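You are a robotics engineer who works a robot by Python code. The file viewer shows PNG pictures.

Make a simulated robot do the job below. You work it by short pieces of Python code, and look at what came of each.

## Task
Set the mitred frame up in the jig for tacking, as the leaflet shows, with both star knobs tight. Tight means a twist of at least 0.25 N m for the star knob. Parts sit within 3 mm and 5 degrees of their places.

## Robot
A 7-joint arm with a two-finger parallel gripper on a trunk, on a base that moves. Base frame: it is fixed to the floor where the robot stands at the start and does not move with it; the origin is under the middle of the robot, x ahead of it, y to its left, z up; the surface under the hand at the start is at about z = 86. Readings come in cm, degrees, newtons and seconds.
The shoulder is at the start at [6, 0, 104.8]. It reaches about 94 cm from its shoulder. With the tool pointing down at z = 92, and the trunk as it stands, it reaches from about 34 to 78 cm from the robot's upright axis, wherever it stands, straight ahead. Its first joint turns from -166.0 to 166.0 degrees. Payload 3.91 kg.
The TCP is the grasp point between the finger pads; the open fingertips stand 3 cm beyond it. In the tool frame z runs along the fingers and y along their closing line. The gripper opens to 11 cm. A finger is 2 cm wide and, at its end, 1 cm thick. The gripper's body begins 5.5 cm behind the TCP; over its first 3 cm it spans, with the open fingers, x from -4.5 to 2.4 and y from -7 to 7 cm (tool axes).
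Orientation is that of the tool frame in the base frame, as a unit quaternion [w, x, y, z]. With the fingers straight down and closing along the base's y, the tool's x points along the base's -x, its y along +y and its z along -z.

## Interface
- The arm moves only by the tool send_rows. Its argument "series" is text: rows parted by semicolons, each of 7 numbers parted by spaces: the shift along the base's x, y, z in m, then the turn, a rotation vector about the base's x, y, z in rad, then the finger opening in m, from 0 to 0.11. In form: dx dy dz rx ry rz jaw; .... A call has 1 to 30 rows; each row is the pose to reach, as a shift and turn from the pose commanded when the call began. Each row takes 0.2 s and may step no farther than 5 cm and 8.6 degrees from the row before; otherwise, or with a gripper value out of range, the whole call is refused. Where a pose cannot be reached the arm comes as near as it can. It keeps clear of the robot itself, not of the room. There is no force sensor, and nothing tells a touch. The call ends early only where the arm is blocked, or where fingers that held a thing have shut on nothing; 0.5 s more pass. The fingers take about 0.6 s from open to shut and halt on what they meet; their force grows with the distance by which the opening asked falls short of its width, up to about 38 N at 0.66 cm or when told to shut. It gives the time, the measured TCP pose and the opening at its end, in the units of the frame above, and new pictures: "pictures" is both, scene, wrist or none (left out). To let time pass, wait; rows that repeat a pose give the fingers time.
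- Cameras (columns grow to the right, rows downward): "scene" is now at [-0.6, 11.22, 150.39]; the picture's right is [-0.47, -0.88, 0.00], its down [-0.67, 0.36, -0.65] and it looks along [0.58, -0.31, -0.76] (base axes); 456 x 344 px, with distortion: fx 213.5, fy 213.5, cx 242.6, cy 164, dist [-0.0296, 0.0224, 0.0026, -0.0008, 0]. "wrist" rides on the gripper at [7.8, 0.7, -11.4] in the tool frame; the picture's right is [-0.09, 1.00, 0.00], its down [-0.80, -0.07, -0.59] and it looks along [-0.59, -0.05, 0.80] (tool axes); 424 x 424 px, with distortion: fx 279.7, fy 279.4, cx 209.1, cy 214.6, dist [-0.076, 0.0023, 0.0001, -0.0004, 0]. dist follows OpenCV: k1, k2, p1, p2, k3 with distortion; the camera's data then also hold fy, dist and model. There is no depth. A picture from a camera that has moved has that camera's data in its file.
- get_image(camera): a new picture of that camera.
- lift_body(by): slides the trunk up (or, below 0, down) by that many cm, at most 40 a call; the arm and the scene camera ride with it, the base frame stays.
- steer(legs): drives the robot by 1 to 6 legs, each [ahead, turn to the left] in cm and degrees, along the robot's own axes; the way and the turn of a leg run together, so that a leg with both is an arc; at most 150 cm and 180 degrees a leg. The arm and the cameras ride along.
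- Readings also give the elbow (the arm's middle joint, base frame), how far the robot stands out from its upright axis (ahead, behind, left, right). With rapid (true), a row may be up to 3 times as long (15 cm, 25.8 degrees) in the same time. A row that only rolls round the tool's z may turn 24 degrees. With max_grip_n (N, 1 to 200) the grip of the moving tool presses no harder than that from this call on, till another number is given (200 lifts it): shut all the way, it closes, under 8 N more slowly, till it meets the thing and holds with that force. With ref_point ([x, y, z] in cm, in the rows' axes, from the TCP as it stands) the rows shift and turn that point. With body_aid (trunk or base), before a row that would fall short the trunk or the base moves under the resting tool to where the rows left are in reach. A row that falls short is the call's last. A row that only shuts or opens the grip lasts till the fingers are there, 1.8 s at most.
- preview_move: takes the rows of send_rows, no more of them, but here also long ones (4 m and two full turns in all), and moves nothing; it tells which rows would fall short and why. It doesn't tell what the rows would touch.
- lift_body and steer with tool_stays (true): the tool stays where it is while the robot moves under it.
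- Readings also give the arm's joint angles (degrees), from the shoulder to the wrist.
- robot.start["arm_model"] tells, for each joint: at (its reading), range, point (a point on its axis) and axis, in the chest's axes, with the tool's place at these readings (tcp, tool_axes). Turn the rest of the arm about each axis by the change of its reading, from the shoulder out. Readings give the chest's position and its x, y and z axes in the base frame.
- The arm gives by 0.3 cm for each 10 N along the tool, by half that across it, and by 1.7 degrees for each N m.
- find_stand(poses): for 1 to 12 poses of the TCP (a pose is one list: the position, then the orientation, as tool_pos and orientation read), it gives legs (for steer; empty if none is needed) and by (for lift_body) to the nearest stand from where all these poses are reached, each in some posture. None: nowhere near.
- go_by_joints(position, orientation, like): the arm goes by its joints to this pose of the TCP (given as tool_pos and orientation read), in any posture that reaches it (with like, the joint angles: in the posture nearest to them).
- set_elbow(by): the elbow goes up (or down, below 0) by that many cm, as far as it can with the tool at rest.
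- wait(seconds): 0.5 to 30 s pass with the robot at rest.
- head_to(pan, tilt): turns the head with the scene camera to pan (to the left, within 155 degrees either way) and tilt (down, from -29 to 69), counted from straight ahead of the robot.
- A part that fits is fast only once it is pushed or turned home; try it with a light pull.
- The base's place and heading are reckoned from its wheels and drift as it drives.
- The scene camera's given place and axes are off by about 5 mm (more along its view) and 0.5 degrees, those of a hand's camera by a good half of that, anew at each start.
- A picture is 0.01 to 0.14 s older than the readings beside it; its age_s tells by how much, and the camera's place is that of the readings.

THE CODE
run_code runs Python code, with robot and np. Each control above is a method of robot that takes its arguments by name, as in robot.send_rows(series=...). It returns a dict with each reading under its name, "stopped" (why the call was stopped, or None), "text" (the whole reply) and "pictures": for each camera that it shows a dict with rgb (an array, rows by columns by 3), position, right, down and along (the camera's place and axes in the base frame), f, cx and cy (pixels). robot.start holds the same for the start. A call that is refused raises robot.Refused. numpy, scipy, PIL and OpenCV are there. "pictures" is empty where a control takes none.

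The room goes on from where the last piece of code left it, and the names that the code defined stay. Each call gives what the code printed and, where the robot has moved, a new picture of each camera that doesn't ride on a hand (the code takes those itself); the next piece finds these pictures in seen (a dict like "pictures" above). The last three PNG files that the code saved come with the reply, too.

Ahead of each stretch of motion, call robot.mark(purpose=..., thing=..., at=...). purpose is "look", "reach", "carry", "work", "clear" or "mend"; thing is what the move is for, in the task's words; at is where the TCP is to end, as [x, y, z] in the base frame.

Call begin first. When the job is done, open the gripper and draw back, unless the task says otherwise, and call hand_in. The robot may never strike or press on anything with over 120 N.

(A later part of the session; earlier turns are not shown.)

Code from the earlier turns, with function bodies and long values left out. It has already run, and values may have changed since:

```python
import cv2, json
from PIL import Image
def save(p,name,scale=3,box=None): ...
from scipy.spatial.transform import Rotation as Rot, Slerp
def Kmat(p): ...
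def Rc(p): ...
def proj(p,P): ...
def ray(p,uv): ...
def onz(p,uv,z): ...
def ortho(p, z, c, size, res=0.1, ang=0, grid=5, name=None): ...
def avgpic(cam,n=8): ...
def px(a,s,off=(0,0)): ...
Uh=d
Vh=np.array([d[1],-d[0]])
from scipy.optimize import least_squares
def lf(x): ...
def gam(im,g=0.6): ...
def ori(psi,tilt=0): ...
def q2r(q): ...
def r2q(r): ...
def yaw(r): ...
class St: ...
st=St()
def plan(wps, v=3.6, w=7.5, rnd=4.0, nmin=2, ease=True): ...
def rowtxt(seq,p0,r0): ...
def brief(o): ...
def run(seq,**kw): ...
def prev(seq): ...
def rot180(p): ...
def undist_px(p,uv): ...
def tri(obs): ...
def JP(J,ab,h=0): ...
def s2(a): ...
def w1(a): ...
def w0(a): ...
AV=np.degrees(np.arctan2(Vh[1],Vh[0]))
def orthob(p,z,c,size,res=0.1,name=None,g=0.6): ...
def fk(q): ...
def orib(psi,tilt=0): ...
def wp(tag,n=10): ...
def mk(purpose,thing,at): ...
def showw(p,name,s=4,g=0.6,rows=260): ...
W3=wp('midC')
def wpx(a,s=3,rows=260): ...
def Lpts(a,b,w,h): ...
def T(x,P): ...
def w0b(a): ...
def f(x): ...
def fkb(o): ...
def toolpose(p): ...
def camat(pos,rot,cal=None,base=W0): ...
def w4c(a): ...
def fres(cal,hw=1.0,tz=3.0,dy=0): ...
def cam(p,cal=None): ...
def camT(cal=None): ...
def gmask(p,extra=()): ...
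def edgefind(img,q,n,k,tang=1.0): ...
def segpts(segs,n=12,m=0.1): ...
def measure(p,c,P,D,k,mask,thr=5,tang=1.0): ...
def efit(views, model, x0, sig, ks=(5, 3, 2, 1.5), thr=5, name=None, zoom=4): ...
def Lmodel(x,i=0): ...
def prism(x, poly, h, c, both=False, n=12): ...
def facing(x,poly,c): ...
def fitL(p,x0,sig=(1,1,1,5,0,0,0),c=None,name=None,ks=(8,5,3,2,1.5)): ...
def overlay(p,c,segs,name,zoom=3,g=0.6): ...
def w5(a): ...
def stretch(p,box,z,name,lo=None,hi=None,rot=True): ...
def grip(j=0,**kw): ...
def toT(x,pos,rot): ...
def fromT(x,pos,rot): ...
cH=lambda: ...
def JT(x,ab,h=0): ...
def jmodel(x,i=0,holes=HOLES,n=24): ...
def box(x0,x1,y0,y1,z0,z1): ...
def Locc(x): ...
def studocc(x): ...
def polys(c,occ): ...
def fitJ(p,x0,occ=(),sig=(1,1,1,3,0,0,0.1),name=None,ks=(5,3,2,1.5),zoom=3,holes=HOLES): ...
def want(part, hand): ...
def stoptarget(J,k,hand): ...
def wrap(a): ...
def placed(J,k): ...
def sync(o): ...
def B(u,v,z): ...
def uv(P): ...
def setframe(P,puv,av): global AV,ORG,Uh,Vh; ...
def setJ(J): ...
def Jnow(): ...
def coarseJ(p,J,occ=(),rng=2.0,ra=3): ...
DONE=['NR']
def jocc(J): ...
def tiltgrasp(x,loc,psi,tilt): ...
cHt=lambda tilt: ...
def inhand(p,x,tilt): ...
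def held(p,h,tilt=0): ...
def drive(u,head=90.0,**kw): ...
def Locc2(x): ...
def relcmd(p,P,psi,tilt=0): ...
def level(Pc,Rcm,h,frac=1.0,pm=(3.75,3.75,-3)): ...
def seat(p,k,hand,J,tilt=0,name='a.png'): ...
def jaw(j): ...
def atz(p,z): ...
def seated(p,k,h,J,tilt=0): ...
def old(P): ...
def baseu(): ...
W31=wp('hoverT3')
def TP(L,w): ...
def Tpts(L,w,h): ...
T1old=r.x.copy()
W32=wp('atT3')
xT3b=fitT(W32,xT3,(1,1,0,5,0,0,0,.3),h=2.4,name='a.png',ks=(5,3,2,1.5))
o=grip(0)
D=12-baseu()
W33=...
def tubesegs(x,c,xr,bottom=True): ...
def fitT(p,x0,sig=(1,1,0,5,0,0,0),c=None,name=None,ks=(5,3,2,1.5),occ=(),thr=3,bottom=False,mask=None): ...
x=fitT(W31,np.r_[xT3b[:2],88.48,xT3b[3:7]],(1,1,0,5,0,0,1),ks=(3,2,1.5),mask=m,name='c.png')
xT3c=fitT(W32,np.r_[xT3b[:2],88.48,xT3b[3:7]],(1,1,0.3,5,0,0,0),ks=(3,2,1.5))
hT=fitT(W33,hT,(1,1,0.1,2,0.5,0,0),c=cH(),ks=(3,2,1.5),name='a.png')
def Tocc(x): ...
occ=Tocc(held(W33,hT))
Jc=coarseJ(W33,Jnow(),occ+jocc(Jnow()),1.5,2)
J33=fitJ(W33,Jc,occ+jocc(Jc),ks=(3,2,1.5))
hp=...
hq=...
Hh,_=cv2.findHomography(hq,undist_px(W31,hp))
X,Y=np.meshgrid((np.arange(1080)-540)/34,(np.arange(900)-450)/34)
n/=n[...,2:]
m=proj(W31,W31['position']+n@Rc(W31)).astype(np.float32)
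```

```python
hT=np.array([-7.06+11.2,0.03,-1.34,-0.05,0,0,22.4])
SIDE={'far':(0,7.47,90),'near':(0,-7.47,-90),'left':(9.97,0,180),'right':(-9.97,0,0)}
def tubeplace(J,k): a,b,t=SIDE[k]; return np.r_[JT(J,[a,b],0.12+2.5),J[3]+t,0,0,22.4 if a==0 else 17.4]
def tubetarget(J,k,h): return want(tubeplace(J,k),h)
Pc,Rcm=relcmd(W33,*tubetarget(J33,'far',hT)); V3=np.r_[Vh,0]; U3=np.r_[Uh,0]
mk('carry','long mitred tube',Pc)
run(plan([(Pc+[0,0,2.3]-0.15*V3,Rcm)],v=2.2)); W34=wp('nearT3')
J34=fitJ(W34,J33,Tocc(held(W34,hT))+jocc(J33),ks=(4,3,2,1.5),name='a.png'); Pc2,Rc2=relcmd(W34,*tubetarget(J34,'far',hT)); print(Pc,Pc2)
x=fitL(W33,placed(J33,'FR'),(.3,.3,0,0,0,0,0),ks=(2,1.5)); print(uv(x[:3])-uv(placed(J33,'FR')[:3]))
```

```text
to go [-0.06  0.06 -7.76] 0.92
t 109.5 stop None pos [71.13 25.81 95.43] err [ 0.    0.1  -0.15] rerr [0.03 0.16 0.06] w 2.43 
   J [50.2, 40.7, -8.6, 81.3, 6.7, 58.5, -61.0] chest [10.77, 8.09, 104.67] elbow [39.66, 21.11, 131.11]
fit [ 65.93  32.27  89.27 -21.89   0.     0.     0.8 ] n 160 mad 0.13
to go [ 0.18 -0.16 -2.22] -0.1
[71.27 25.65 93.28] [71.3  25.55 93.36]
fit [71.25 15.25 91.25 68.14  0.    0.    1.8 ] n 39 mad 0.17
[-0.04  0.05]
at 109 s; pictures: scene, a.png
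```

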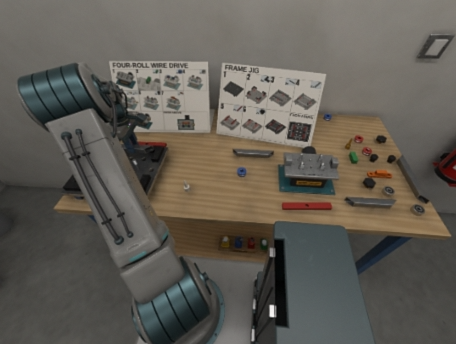

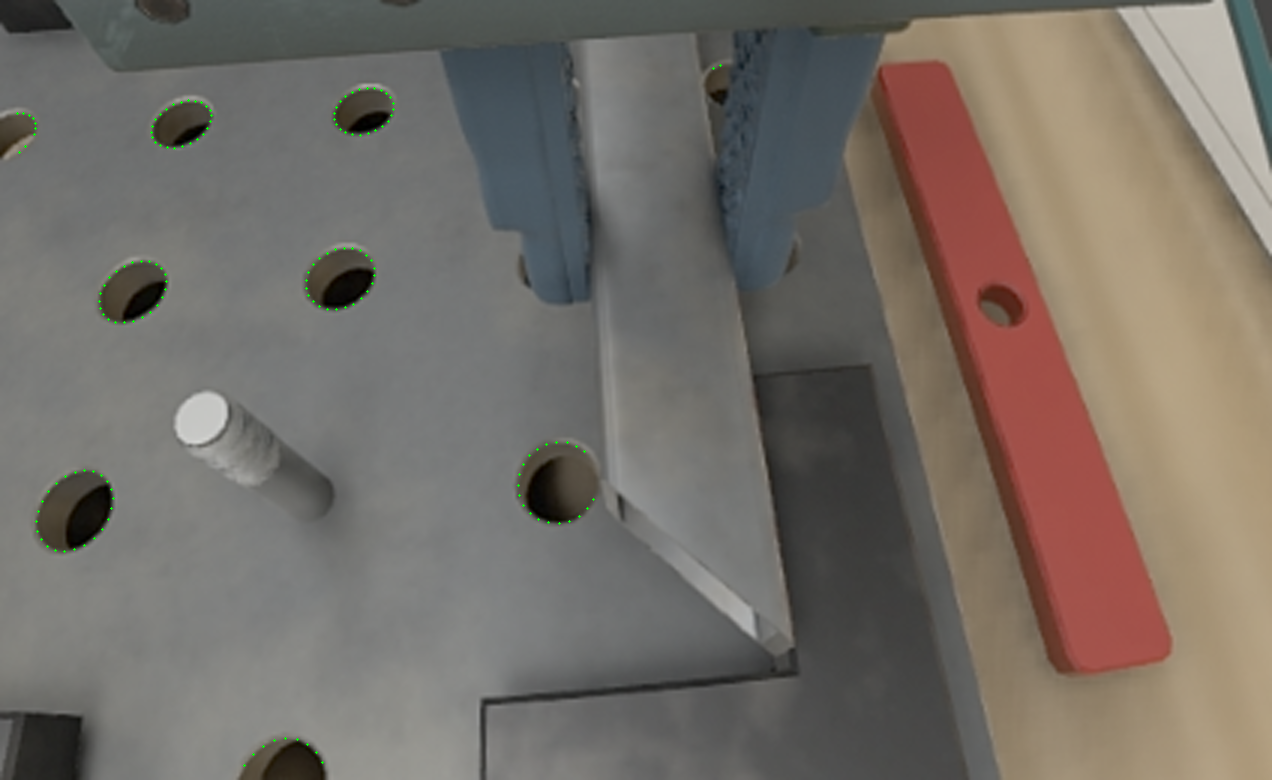

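```python
Pc,Rcm=Pc2.copy(),Rc2
mk('carry','long mitred tube',Pc)
run([(Pc+[0,0,z]+d*V3,Rcm,0) for z,d in ((1.95,-.17),(1.6,-.15),(1.15,-.15),(0.65,-.12),(0.25,-.03),(0.0,0.06),(-0.3,0.06))]); W35=wp('inT3')
J35=fitJ(W35,J34,Tocc(held(W35,hT))+jocc(J34),ks=(4,3,2,1.5),name='a.png'); P_,_=relcmd(W35,*tubetarget(J35,'far',hT)); print(uv(P_)-uv(st.p))
save(gam(avgpic('scene')['rgbf']),'b.png',7,(50,110,200,215))
```

```text
t 111.1 stop None pos [71.47 25.63 93.3 ] err [0.11 0.1  0.24] rerr [-0.06  0.09  0.16] w 2.43 
   J [50.6, 42.7, -8.4, 81.6, 6.9, 56.3, -61.4] chest [10.72, 8.08, 104.68] elbow [40.15, 21.42, 130.11]
fit [ 65.97  32.26  89.26 -21.97   0.     0.     0.81] n 95 mad 0.12
to go [-0.04  0.06 -0.03] -0.15
[ 0.04 -0.05]
at 111 s; pictures: scene, a.png, b.png
```

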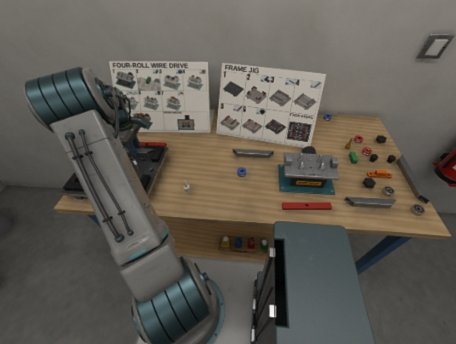

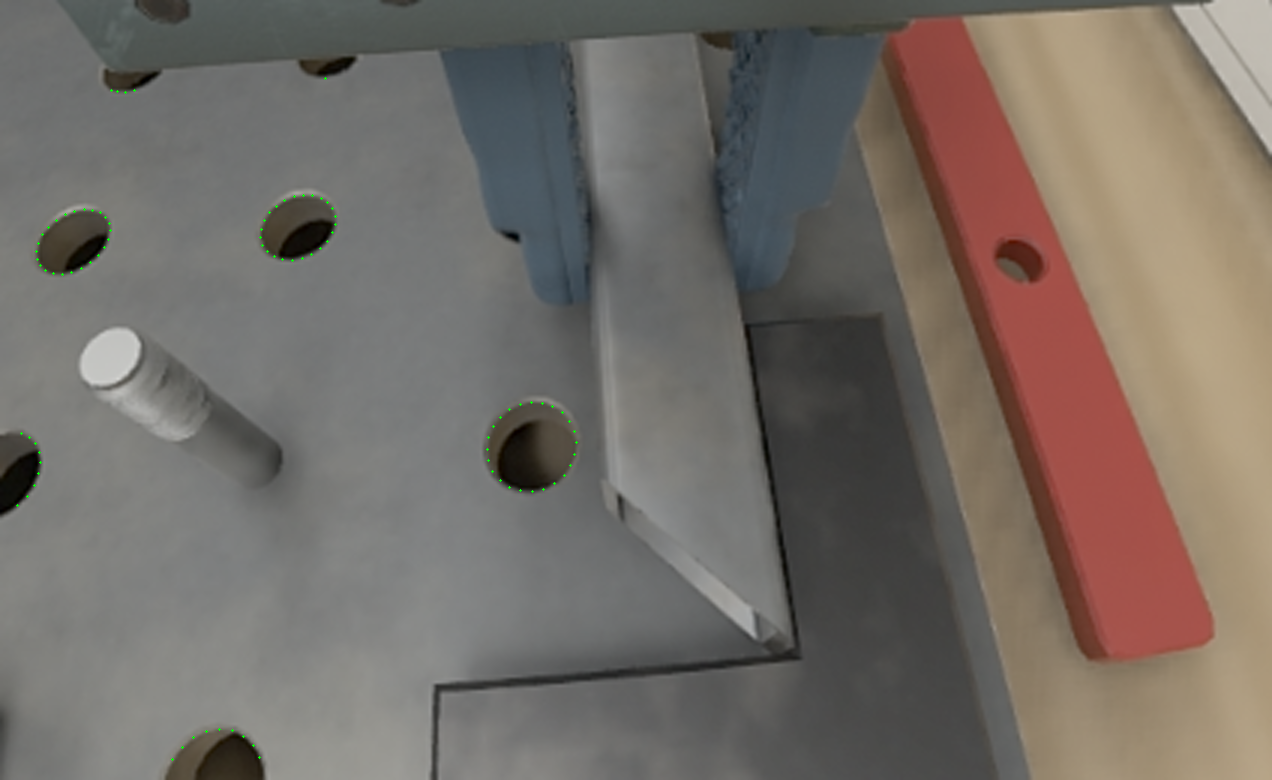

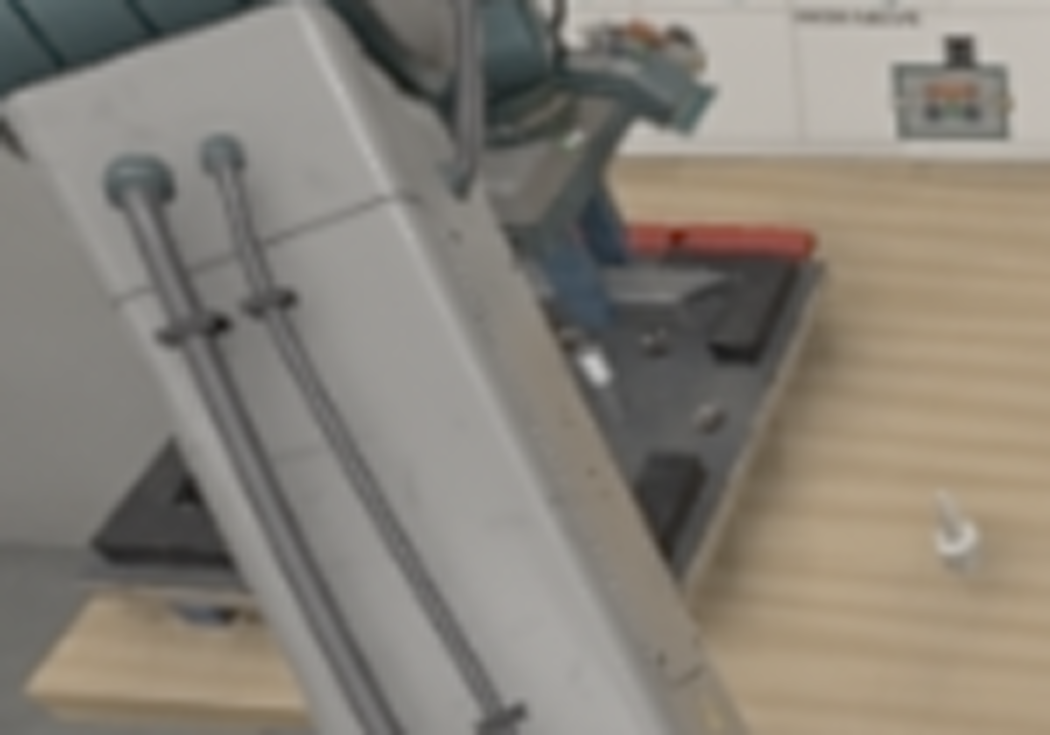

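```python
mk('clear','long mitred tube',atz(Pc,105.5))
run([(Pc+[0,0,-0.1],Rcm,0),(Pc+[0,0,-0.1],Rcm,4.4)])
run(plan([(atz(Pc,99),None,4.4),(atz(Pc,105.5)-2*V3,None,4.6)])); W36=wp('aboveT3')
TD=['far']
def jocc(J): return [o for k in DONE for o in Locc(placed(J,k))]+[o for k in TD for o in Tocc(tubeplace(J,k))]
J36=fitJ(W36,J35,jocc(J35),ks=(4,3,2,1.5))
x=fitT(W36,tubeplace(J36,'far'),(1,1,0,2,0,0,1),ks=(2,1.5)); print(uv(x[:3])-uv(tubeplace(J36,'far')[:3]),x[3]-J36[3])
showw(W36,'a.png',3); stretch(W36,(200,165,290,235),12,'b.png')
```

```text
t 111.8 stop None pos [71.49 25.63 93.28] err [0.19 0.08 0.02] rerr [-0.06  0.09  0.16] w 4.37 
   J [50.5, 42.7, -8.4, 81.7, 6.9, 56.3, -61.4] chest [10.74, 8.09, 104.66] elbow [40.15, 21.42, 130.11]
t 113.5 stop None pos [ 69.51  26.19 105.77] err [ 0.06 -0.11  0.27] rerr [0.   0.   0.07] w 4.63 
   J [49.1, 32.8, -9.1, 77.6, 5.3, 69.9, -59.2] chest [10.74, 8.08, 104.67] elbow [35.75, 20.85, 134.61]
fit [ 65.95  32.18  89.31 -21.97   0.     0.     0.8 ] n 300 mad 0.12
fit [72.85 29.26 91.93 68.26  0.    0.   22.33] n 77 mad 0.14
[-0.12  0.02] 90.23295983670612
at 113 s; pictures: scene, a.png, b.png
```

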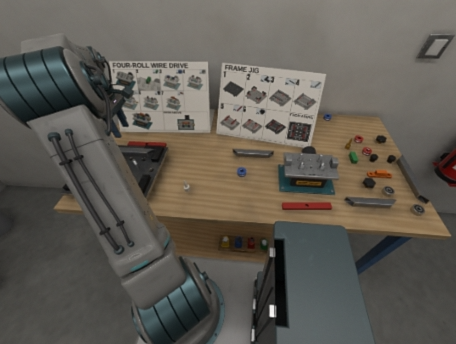

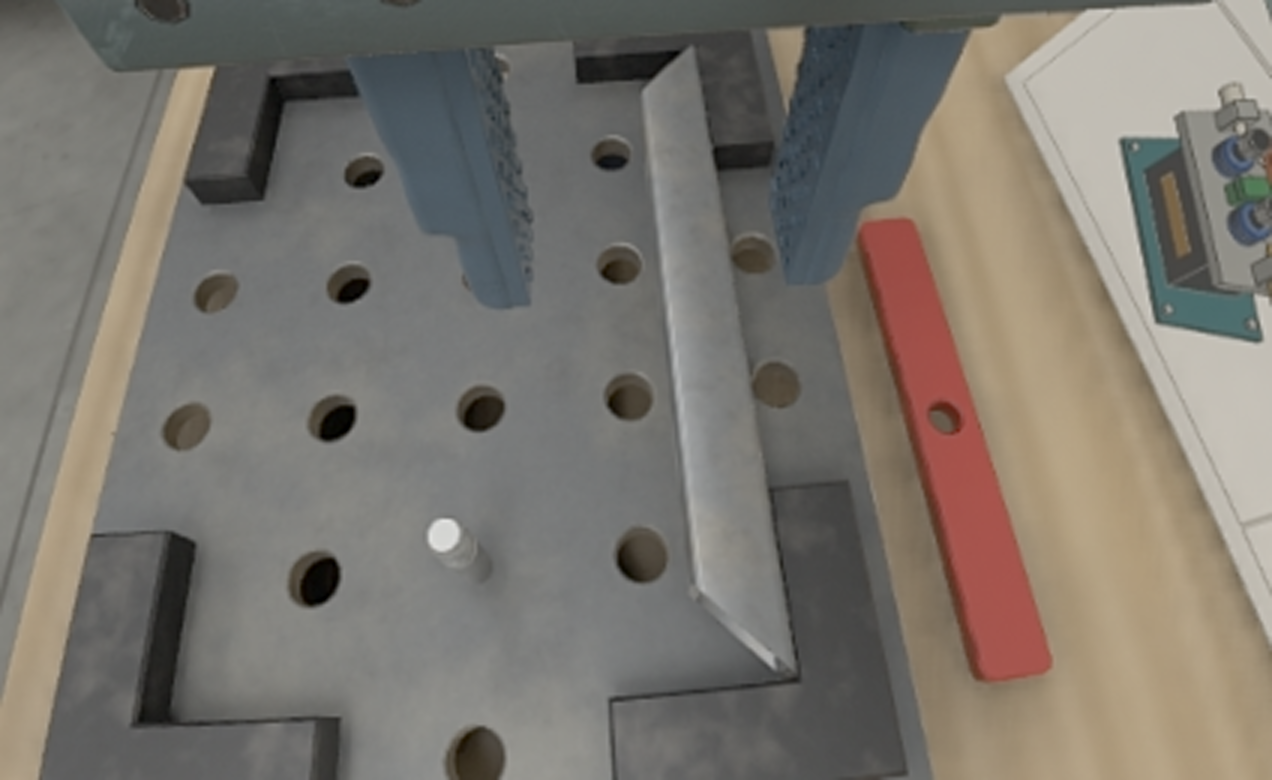

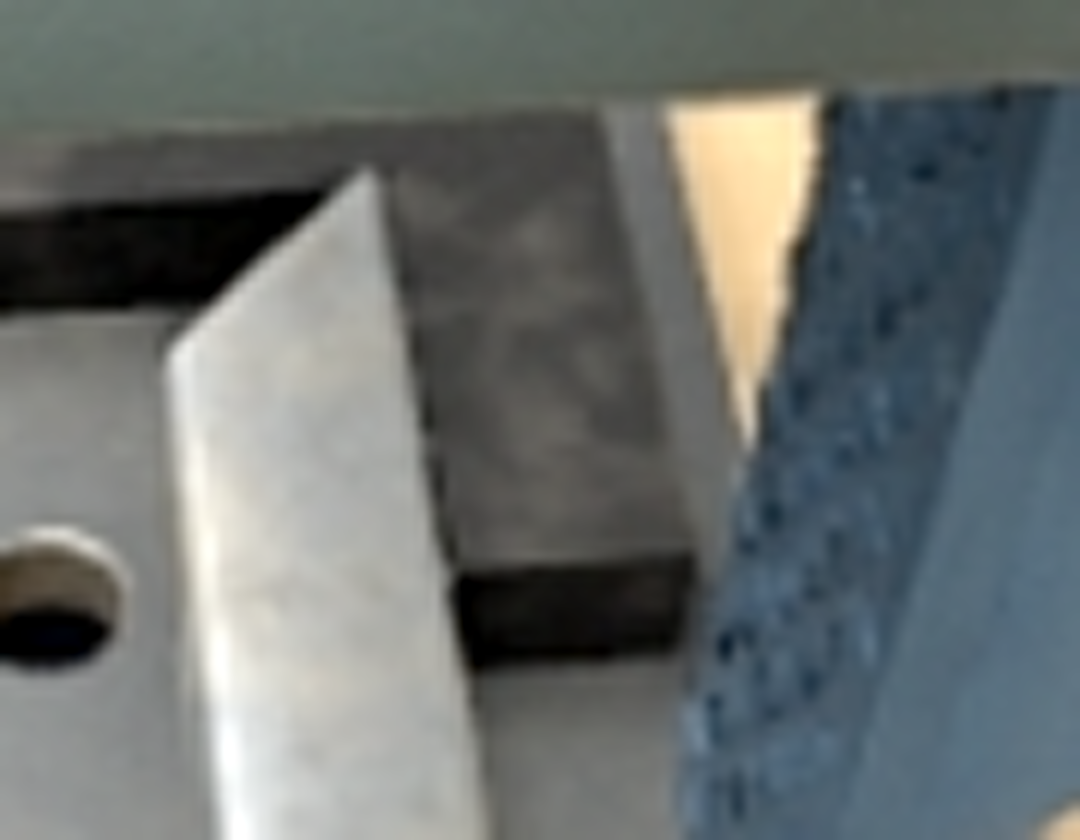

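```python
setJ(np.mean([J33,J34,J35,J36],0))
mk('reach','long mitred tube',B(-54,50.5,90))
D=baseu()+29
seq=plan([(B(-54.3+D,50,104),orib(0),4.6)]); prev(seq); run(seq)
if not st.last['stopped']:
    drive(-29.8,90); W37=wp('hoverT4'); showw(W37,'a.png',3)
```

```text
drift [-0.25 -0.17] -0.2 base uv [11.85  6.97] heading 89.6
every row is in reach
t 117.9 stop None pos [ 41.11 -31.52 104.1 ] err [ 0.06 -0.12  0.1 ] rerr [ 0.    0.   -0.11] w 4.63 
   J [97.9, 31.2, -39.5, 90.7, 21.1, 65.9, -52.5] chest [10.74, 8.08, 104.67] elbow [30.78, 0.48, 135.77]
base uv [-29.06   6.67] heading 89.9 tool uv [-53.61  49.79] 0.4 [25.0, 30.5, 25.8, 48.7]
t 120.5 stop None pos [ 25.82 -68.51 104.08] err [ 0.03  0.03 -0.05] rerr [ 0.13  0.09 -0.01] w 4.63 
   J [97.8, 31.1, -39.5, 90.7, 21.1, 65.9, -52.4] chest [-4.96, -29.33, 104.73] elbow [15.28, -36.8, 135.57]
at 120 s; pictures: scene, a.png
```

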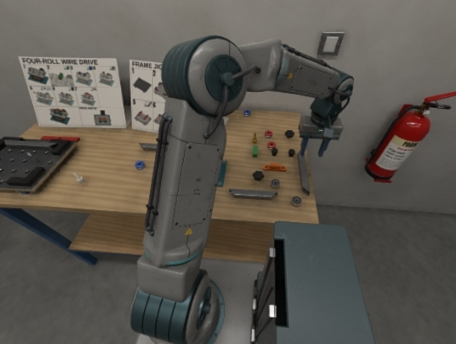

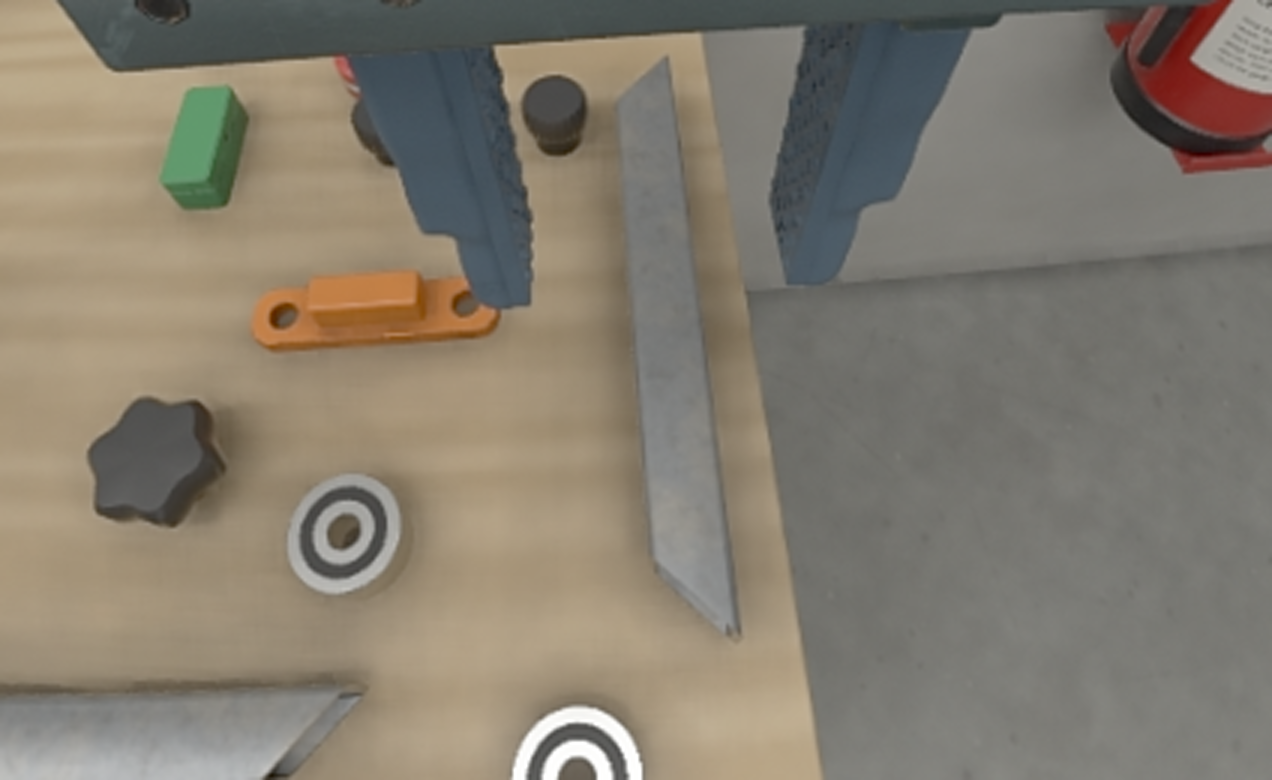

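```python
def initT(p,ob,L,psi):
    c=cam(p); tp=toolpose(p)[0]
    r=least_squares(lambda x:np.ravel([proj(c,T(np.r_[x[:2],88.3,x[2],0,0],Tpts(L,2.5,2))[i])-wpx(q) for i,q in ob.items()]),[tp[0],tp[1],psi]); print(r.fun)
    return np.r_[r.x[:2],88.48,r.x[2],0,0,L]
xT4=fitT(W37,initT(W37,{0:(740,637),1:(668,56),2:(616,104),3:(653,565)},22.35,AV),(1,1,0,5,0,0,1),ks=(3,2,1.5),name='b.png')
G=T(xT4,[-4.1,0,1.35]); Rg=ori(xT4[3]); G=G-atz(toolpose(W37)[0]-st.p,0)
assert np.linalg.norm(G[:2]-st.p[:2])<2.5
mk('reach','long mitred tube',G)
seq=plan([(G+[0,0,5],Rg,4.4),(G,Rg,4.4)],v=2.6); prev(seq); run(seq); W38=wp('atT4')
xT4[6]=22.35; xT4b=fitT(W38,xT4,(1,1,0,5,0,0,0),name='a.png',ks=(6,3,2,1.5)); print(inhand(W38,xT4b,0))
```

```text
[-1.34 -1.99 -0.21  0.11  0.48 -0.09  1.17  2.24]
fit [ 30.14 -71.47  88.48 -21.57   0.     0.    22.57] n 95 mad 0.23
every row is in reach
t 122.5 stop None pos [ 26.3  -70.07  89.69] err [-0.06 -0.14 -0.14] rerr [ 0.27  0.18 -0.22] w 4.35 
   J [103.2, 43.4, -32.8, 95.2, 28.8, 50.3, -58.1] chest [-4.97, -29.36, 104.73] elbow [19.16, -41.88, 130.49]
fit [ 30.26 -71.38  88.48 -22.18   0.     0.    22.35] n 53 mad 0.18
[ 4.26  0.27 -1.26 -0.48 -0.26 -0.1  22.35]
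at 122 s; pictures: scene, b.png, a.png
```

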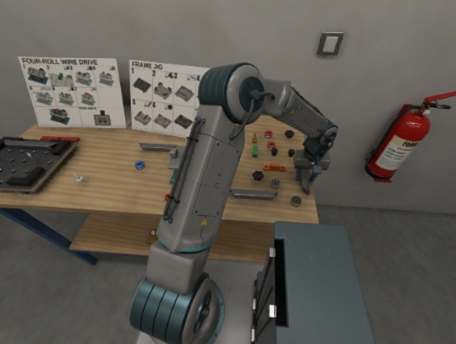

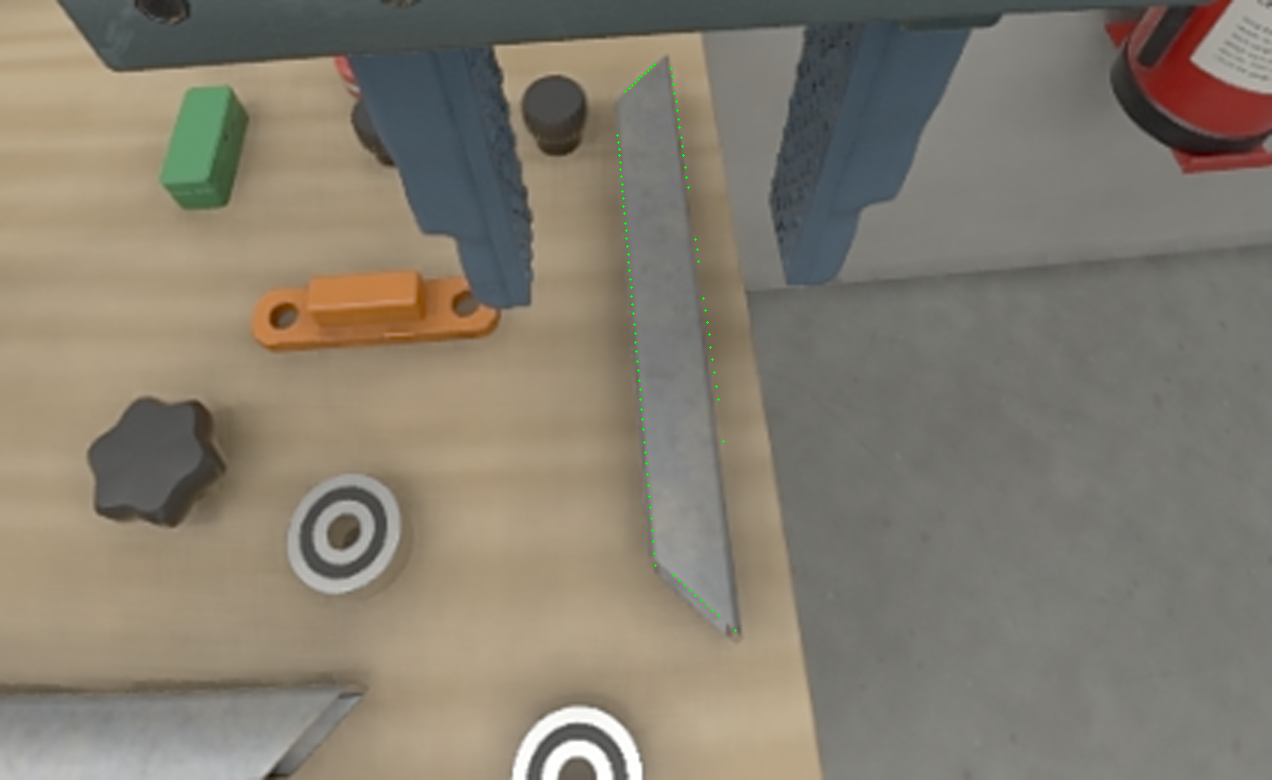

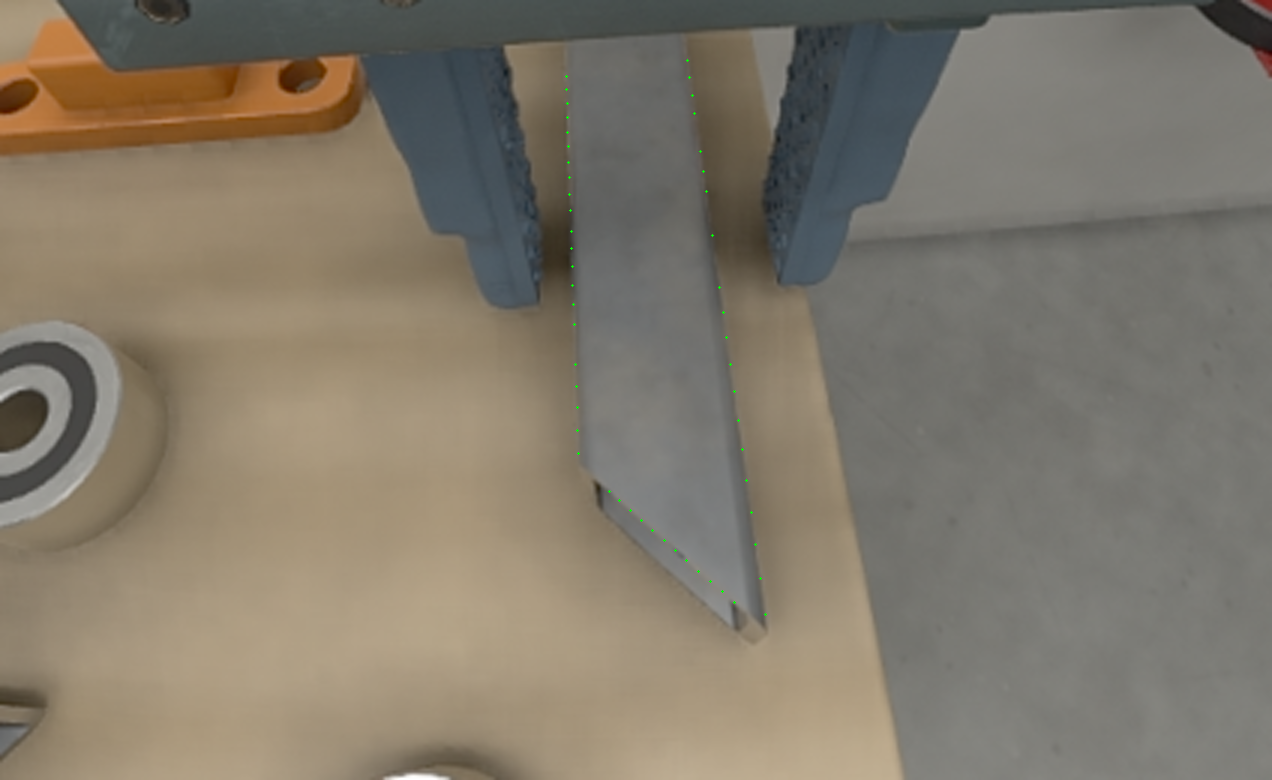

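```python
U3=np.r_[Uh,0]; V3=np.r_[Vh,0]
Pg=st.p+0.25*U3; Rg=ori(yaw(st.r)-0.4)
o=run([(Pg,Rg,3.6),(Pg,Rg,0)]); assert 2.3<o['width']<2.6
mk('carry','long mitred tube',B(59,41.7,93.3))
D=11-baseu()
seq=plan([(atz(st.p,96),None,0),(B(-42,46,104.5),orib(-18)),(B(-8,42,104),orib(-70)),(B(59-D,41.9,101.2),orib(-89.5))],rnd=4); prev(seq); run(seq)
if not st.last['stopped']:
    drive(11.3,89.5); W39=wp('atjigT4'); showw(W39,'a.png',3); stretch(W39,(185,310,285,400),11,'b.png')
```

```text
t 123.1 stop None pos [ 26.22 -69.86  89.79] err [-0.23 -0.16 -0.04] rerr [ 0.04  0.22 -0.04] w 2.45 
   J [102.8, 43.3, -32.9, 95.4, 28.9, 50.1, -57.6] chest [-4.96, -29.36, 104.73] elbow [19.24, -41.76, 130.14]
every row is in reach
t 128.7 stop None pos [ 45.51   1.67 100.94] err [-0.19  0.01 -0.26] rerr [0.35 0.1  0.19] w 2.45 
   J [17.1, 33.8, -33.5, 89.8, 20.6, 62.5, 123.6] chest [-4.95, -29.33, 104.73] elbow [14.07, -6.6, 134.79]
base uv [11.97  6.49] heading 90.0 tool uv [59.85 41.97] -89.4 [58.2, 25.0, 25.8, 40.8]
t 131.1 stop None pos [ 61.08  39.52 101.02] err [-0.03 -0.04 -0.02] rerr [-0.06  0.09 -0.06] w 2.45 
   J [17.1, 33.9, -33.5, 89.6, 20.4, 62.8, 123.7] chest [10.59, 8.59, 104.75] elbow [29.5, 31.24, 134.59]
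at 131 s; pictures: scene, a.png, b.png
```

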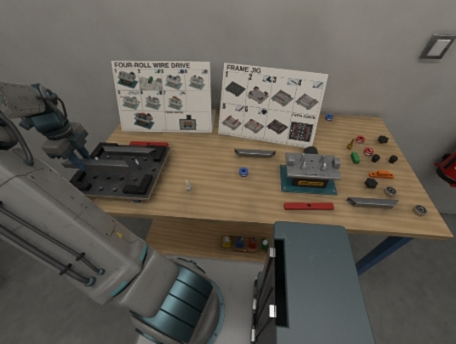

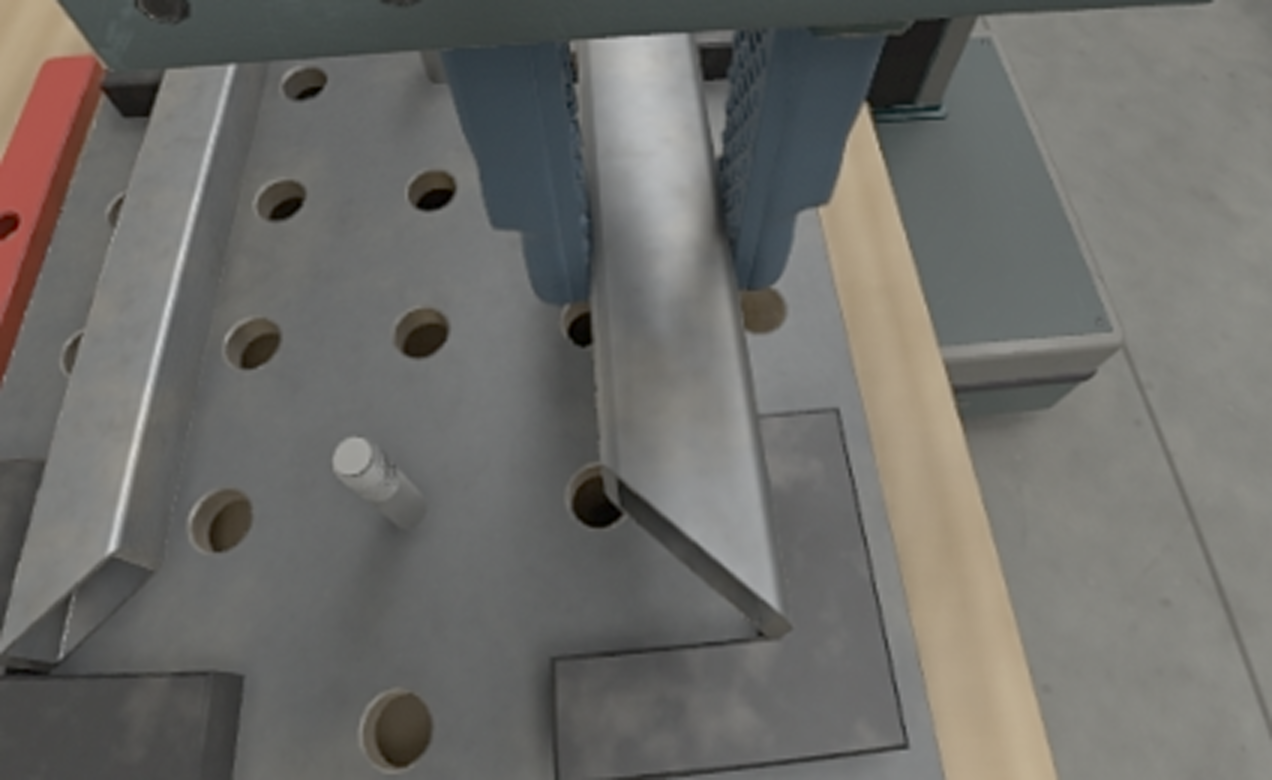

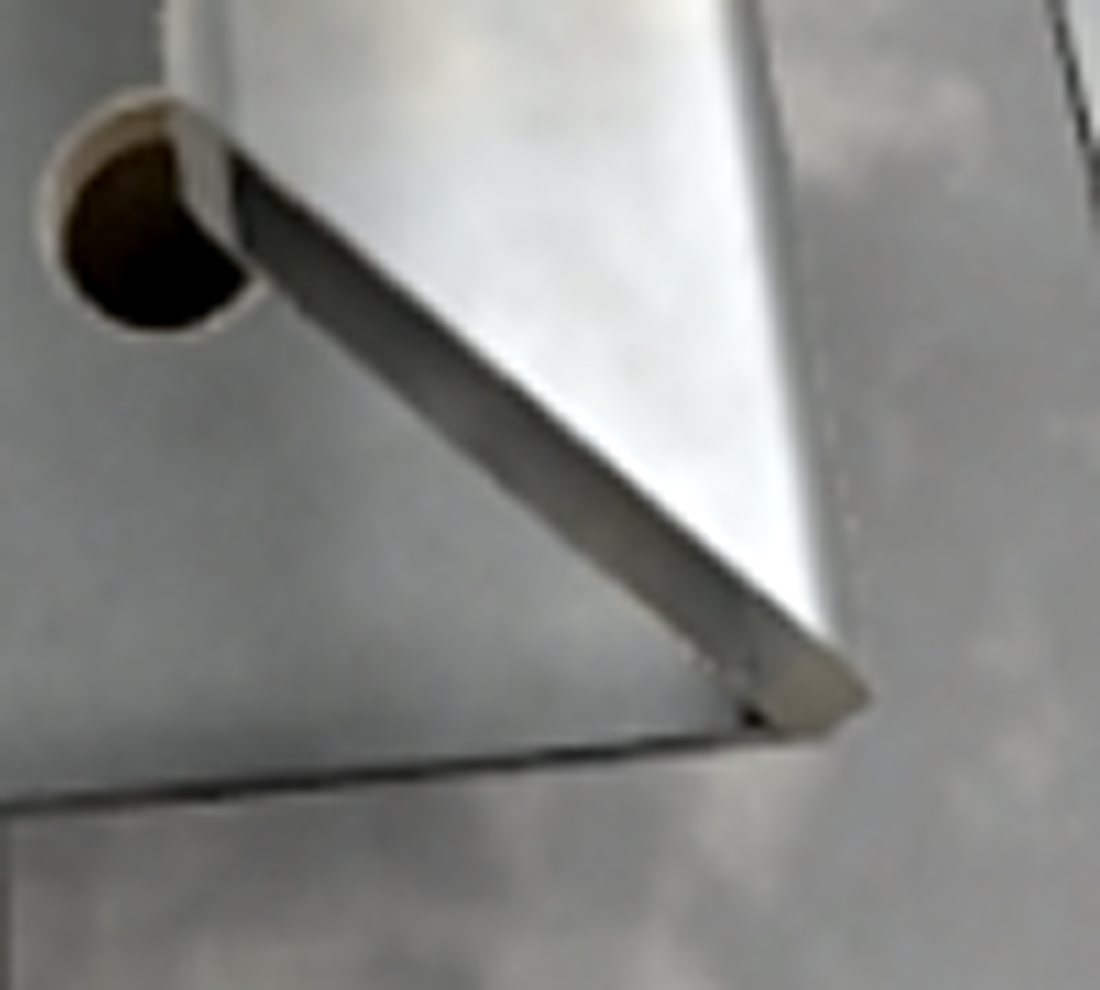

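```python
def c11(a): return 423-px(a,11,(185,310))
tip=onz(cH(),c11([[872,697]]),-1.55)[0]; print(tip,onz(cH(),c11([[880,757]]),-1.6))
hT=np.array([tip[0]-0.04+11.17,0.03,-1.28,-0.05,0,0,22.34])
occ=Tocc(held(W39,hT))
Jc=coarseJ(W39,Jnow(),occ+jocc(Jnow()),1.5,2); J39=fitJ(W39,Jc,occ+jocc(Jc),ks=(3,2,1.5)); setJ(J39)
U3=np.r_[Uh,0]; V3=np.r_[Vh,0]
Pc,Rcm=relcmd(W39,*tubetarget(J39,'near',hT))
assert abs(J39[2]-89.35)<0.25 and np.linalg.norm(Pc[:2]-st.p[:2])<2
mk('carry','long mitred tube',Pc)
run(plan([(Pc+[0,0,2.4]+0.15*V3,Rcm)],v=2.2)); W40=wp('nearT4')
J40=fitJ(W40,J39,Tocc(held(W40,hT))+jocc(J39),ks=(4,3,2,1.5),name='a.png'); Pc2,Rc2=relcmd(W40,*tubetarget(J40,'near',hT)); print(Pc,Pc2,uv(Pc2)-uv(st.p))
```

```text
[-6.85 -1.23 -1.55] [[-7.05 -1.24 -1.6 ]]
coarse 4441 -0.625 0.375 0.0
fit [ 65.38  32.54  89.42 -21.68   0.     0.     0.8 ] n 184 mad 0.11
drift [-0.66 -0.16] 0.04 base uv [12.08  6.93] heading 89.8
to go [-1.13 -0.3  -7.79] -0.22
t 132.4 stop None pos [60.09 39.15 95.71] err [-0.03 -0.06  0.07] rerr [0.09 0.06 0.23] w 2.45 
   J [17.3, 36.3, -32.1, 95.2, 22.7, 55.1, 121.7] chest [10.56, 8.54, 104.75] elbow [30.28, 32.03, 133.29]
fit [ 65.44  32.45  89.34 -21.7    0.     0.     0.8 ] n 155 mad 0.11
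to go [-0.13  0.06 -2.53] -0.23
[59.98 39.26 93.24] [59.99 39.27 93.12] [ 0.01 -0.14]
at 132 s; pictures: scene, a.png
```

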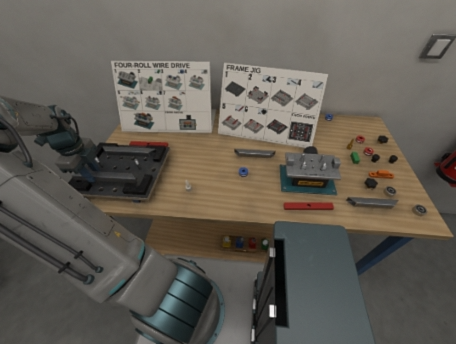

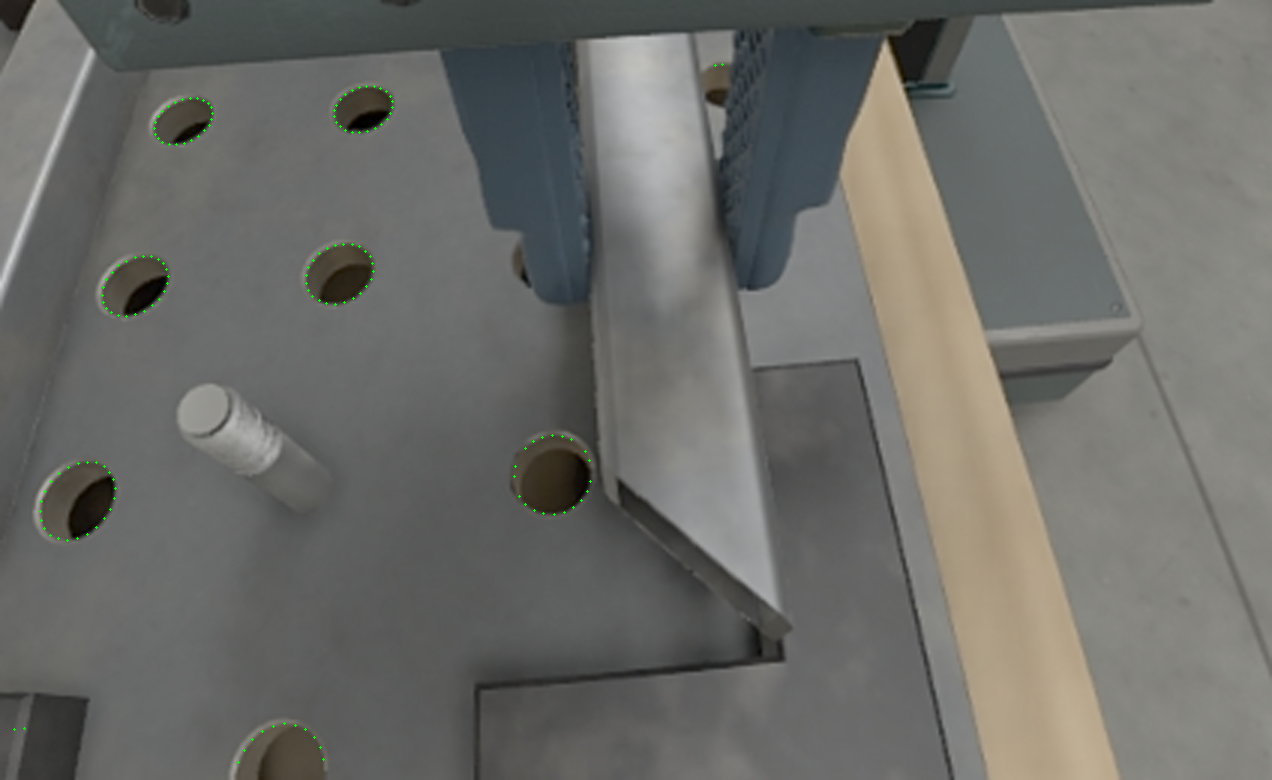

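```python
Pc,Rcm=Pc2+0.02*U3,Rc2
mk('carry','long mitred tube',Pc)
run([(Pc+[0,0,z]-d*V3,Rcm,0) for z,d in ((2.15,-.17),(1.7,-.17),(1.2,-.15),(0.65,-.12),(0.25,-.03),(0.0,0.06),(-0.3,0.06))]); W41=wp('inT4')
J41=fitJ(W41,J40,Tocc(held(W41,hT))+jocc(J40),ks=(4,3,2,1.5),name='a.png'); P_,_=relcmd(W41,*tubetarget(J41,'near',hT)); print(uv(P_)-uv(st.p))
S7=avgpic('scene'); orthob(S7,88.5,(-15,55),(70,45),0.06,'b.png');
```

```text
t 134.1 stop None pos [60.   39.19 93.1 ] err [ 0.06 -0.12  0.28] rerr [ 0.06 -0.09  0.14] w 2.45 
   J [17.6, 38.4, -31.2, 96.6, 24.2, 51.9, 121.1] chest [10.46, 8.49, 104.77] elbow [30.76, 32.98, 132.7]
fit [ 65.42  32.49  89.33 -21.63   0.     0.     0.8 ] n 84 mad 0.09
to go [ 0.04 -0.02  0.06] 0.15
[-0.01  0.05]
at 134 s; pictures: scene, a.png, b.png
```

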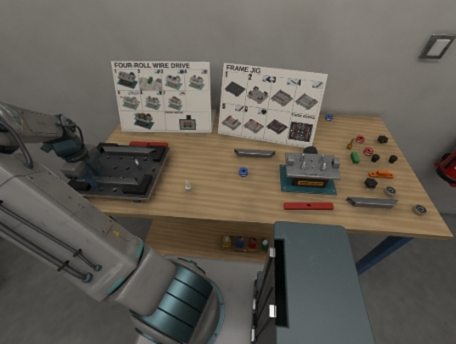

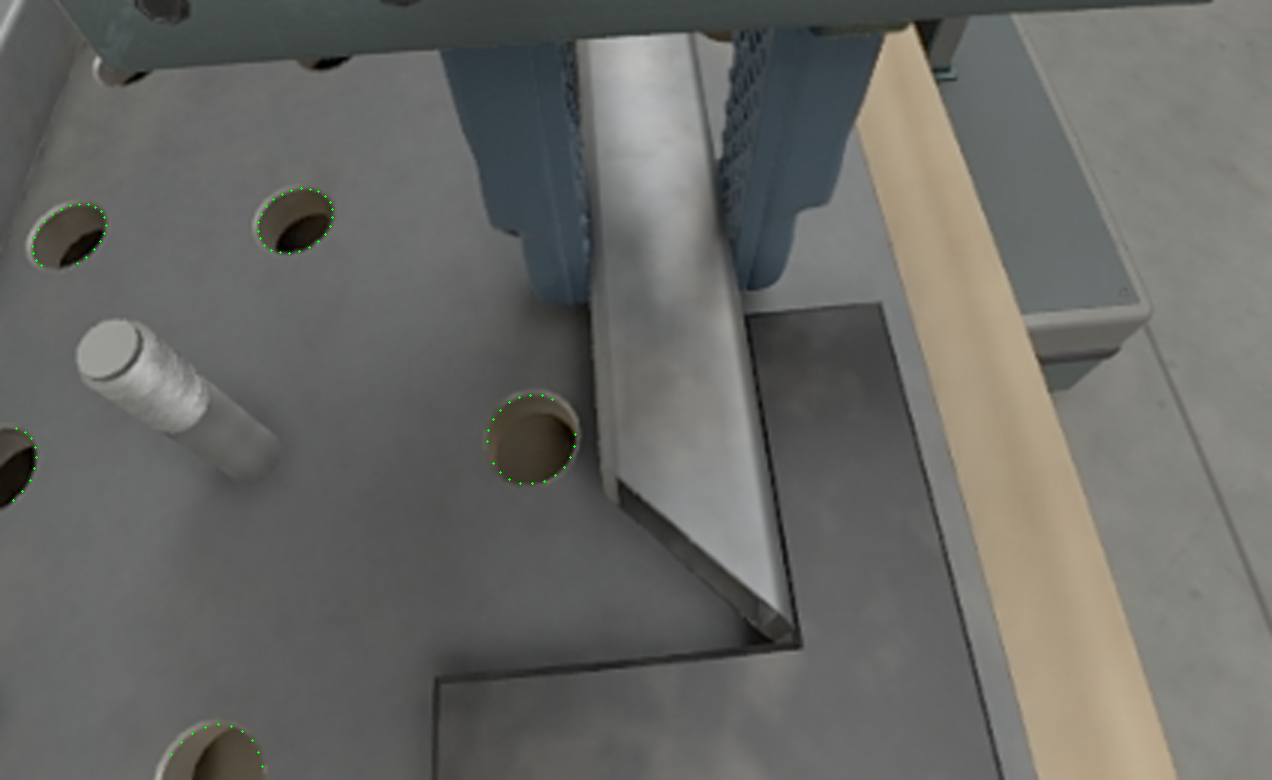

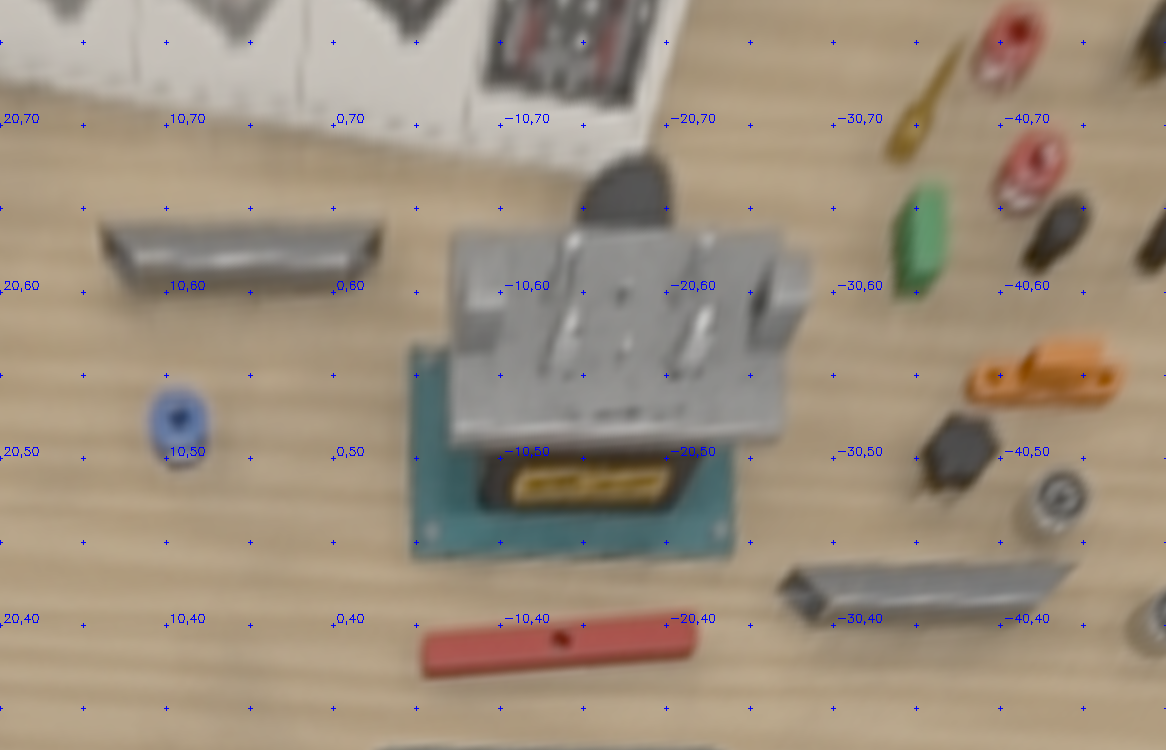

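```python
TD.append('near'); JJ=np.mean([J39,J40,J41],0); setJ(JJ)
mk('clear','long mitred tube',atz(Pc,100))
run([(Pc+[0,0,-0.05],Rcm,0),(Pc+[0,0,-0.05],Rcm,4.4)])
xT1=np.r_[old([60.25,-18.68,88.48]),AV+90.1,0,0,17.4]
G=T(xT1,[2.15,0,1.35]); Rg=ori(xT1[3]-180)
mk('reach','short mitred tube',G)
seq=plan([(atz(Pc,100),None,4.4),(atz(G,100)+1.0*U3,Rg,4.4)],rnd=4); prev(seq); run(seq); W42=wp('hoverT1')
xT1=fitT(W42,xT1,(1,1,0,5,0,0,1),ks=(6,4,3,2,1.5),name='a.png')
save(gam(avgpic('scene')['rgbf']),'b.png',8,(50,125,185,215))
```

```text
drift [-0.62 -0.21] 0.05 base uv [12.15  6.87] heading 89.8
t 134.8 stop None pos [59.94 39.06 93.18] err [-0.05 -0.22  0.11] rerr [ 0.06 -0.09  0.14] w 4.35 
   J [17.7, 38.2, -31.2, 96.8, 24.2, 51.7, 121.0] chest [10.5, 8.51, 104.75] elbow [30.96, 32.44, 132.49]
every row is in reach
t 139.3 stop None pos [ 60.75 -16.09  99.83] err [-0.06 -0.18 -0.17] rerr [ 0.06 -0.09 -0.08] w 4.35 
   J [74.7, 39.1, -39.0, 85.6, 26.1, 64.7, 60.9] chest [10.5, 8.5, 104.76] elbow [38.65, 8.24, 132.47]
fit [ 59.73 -18.89  88.48  68.9    0.     0.    17.47] n 118 mad 0.51
at 139 s; pictures: scene, a.png, b.png
```

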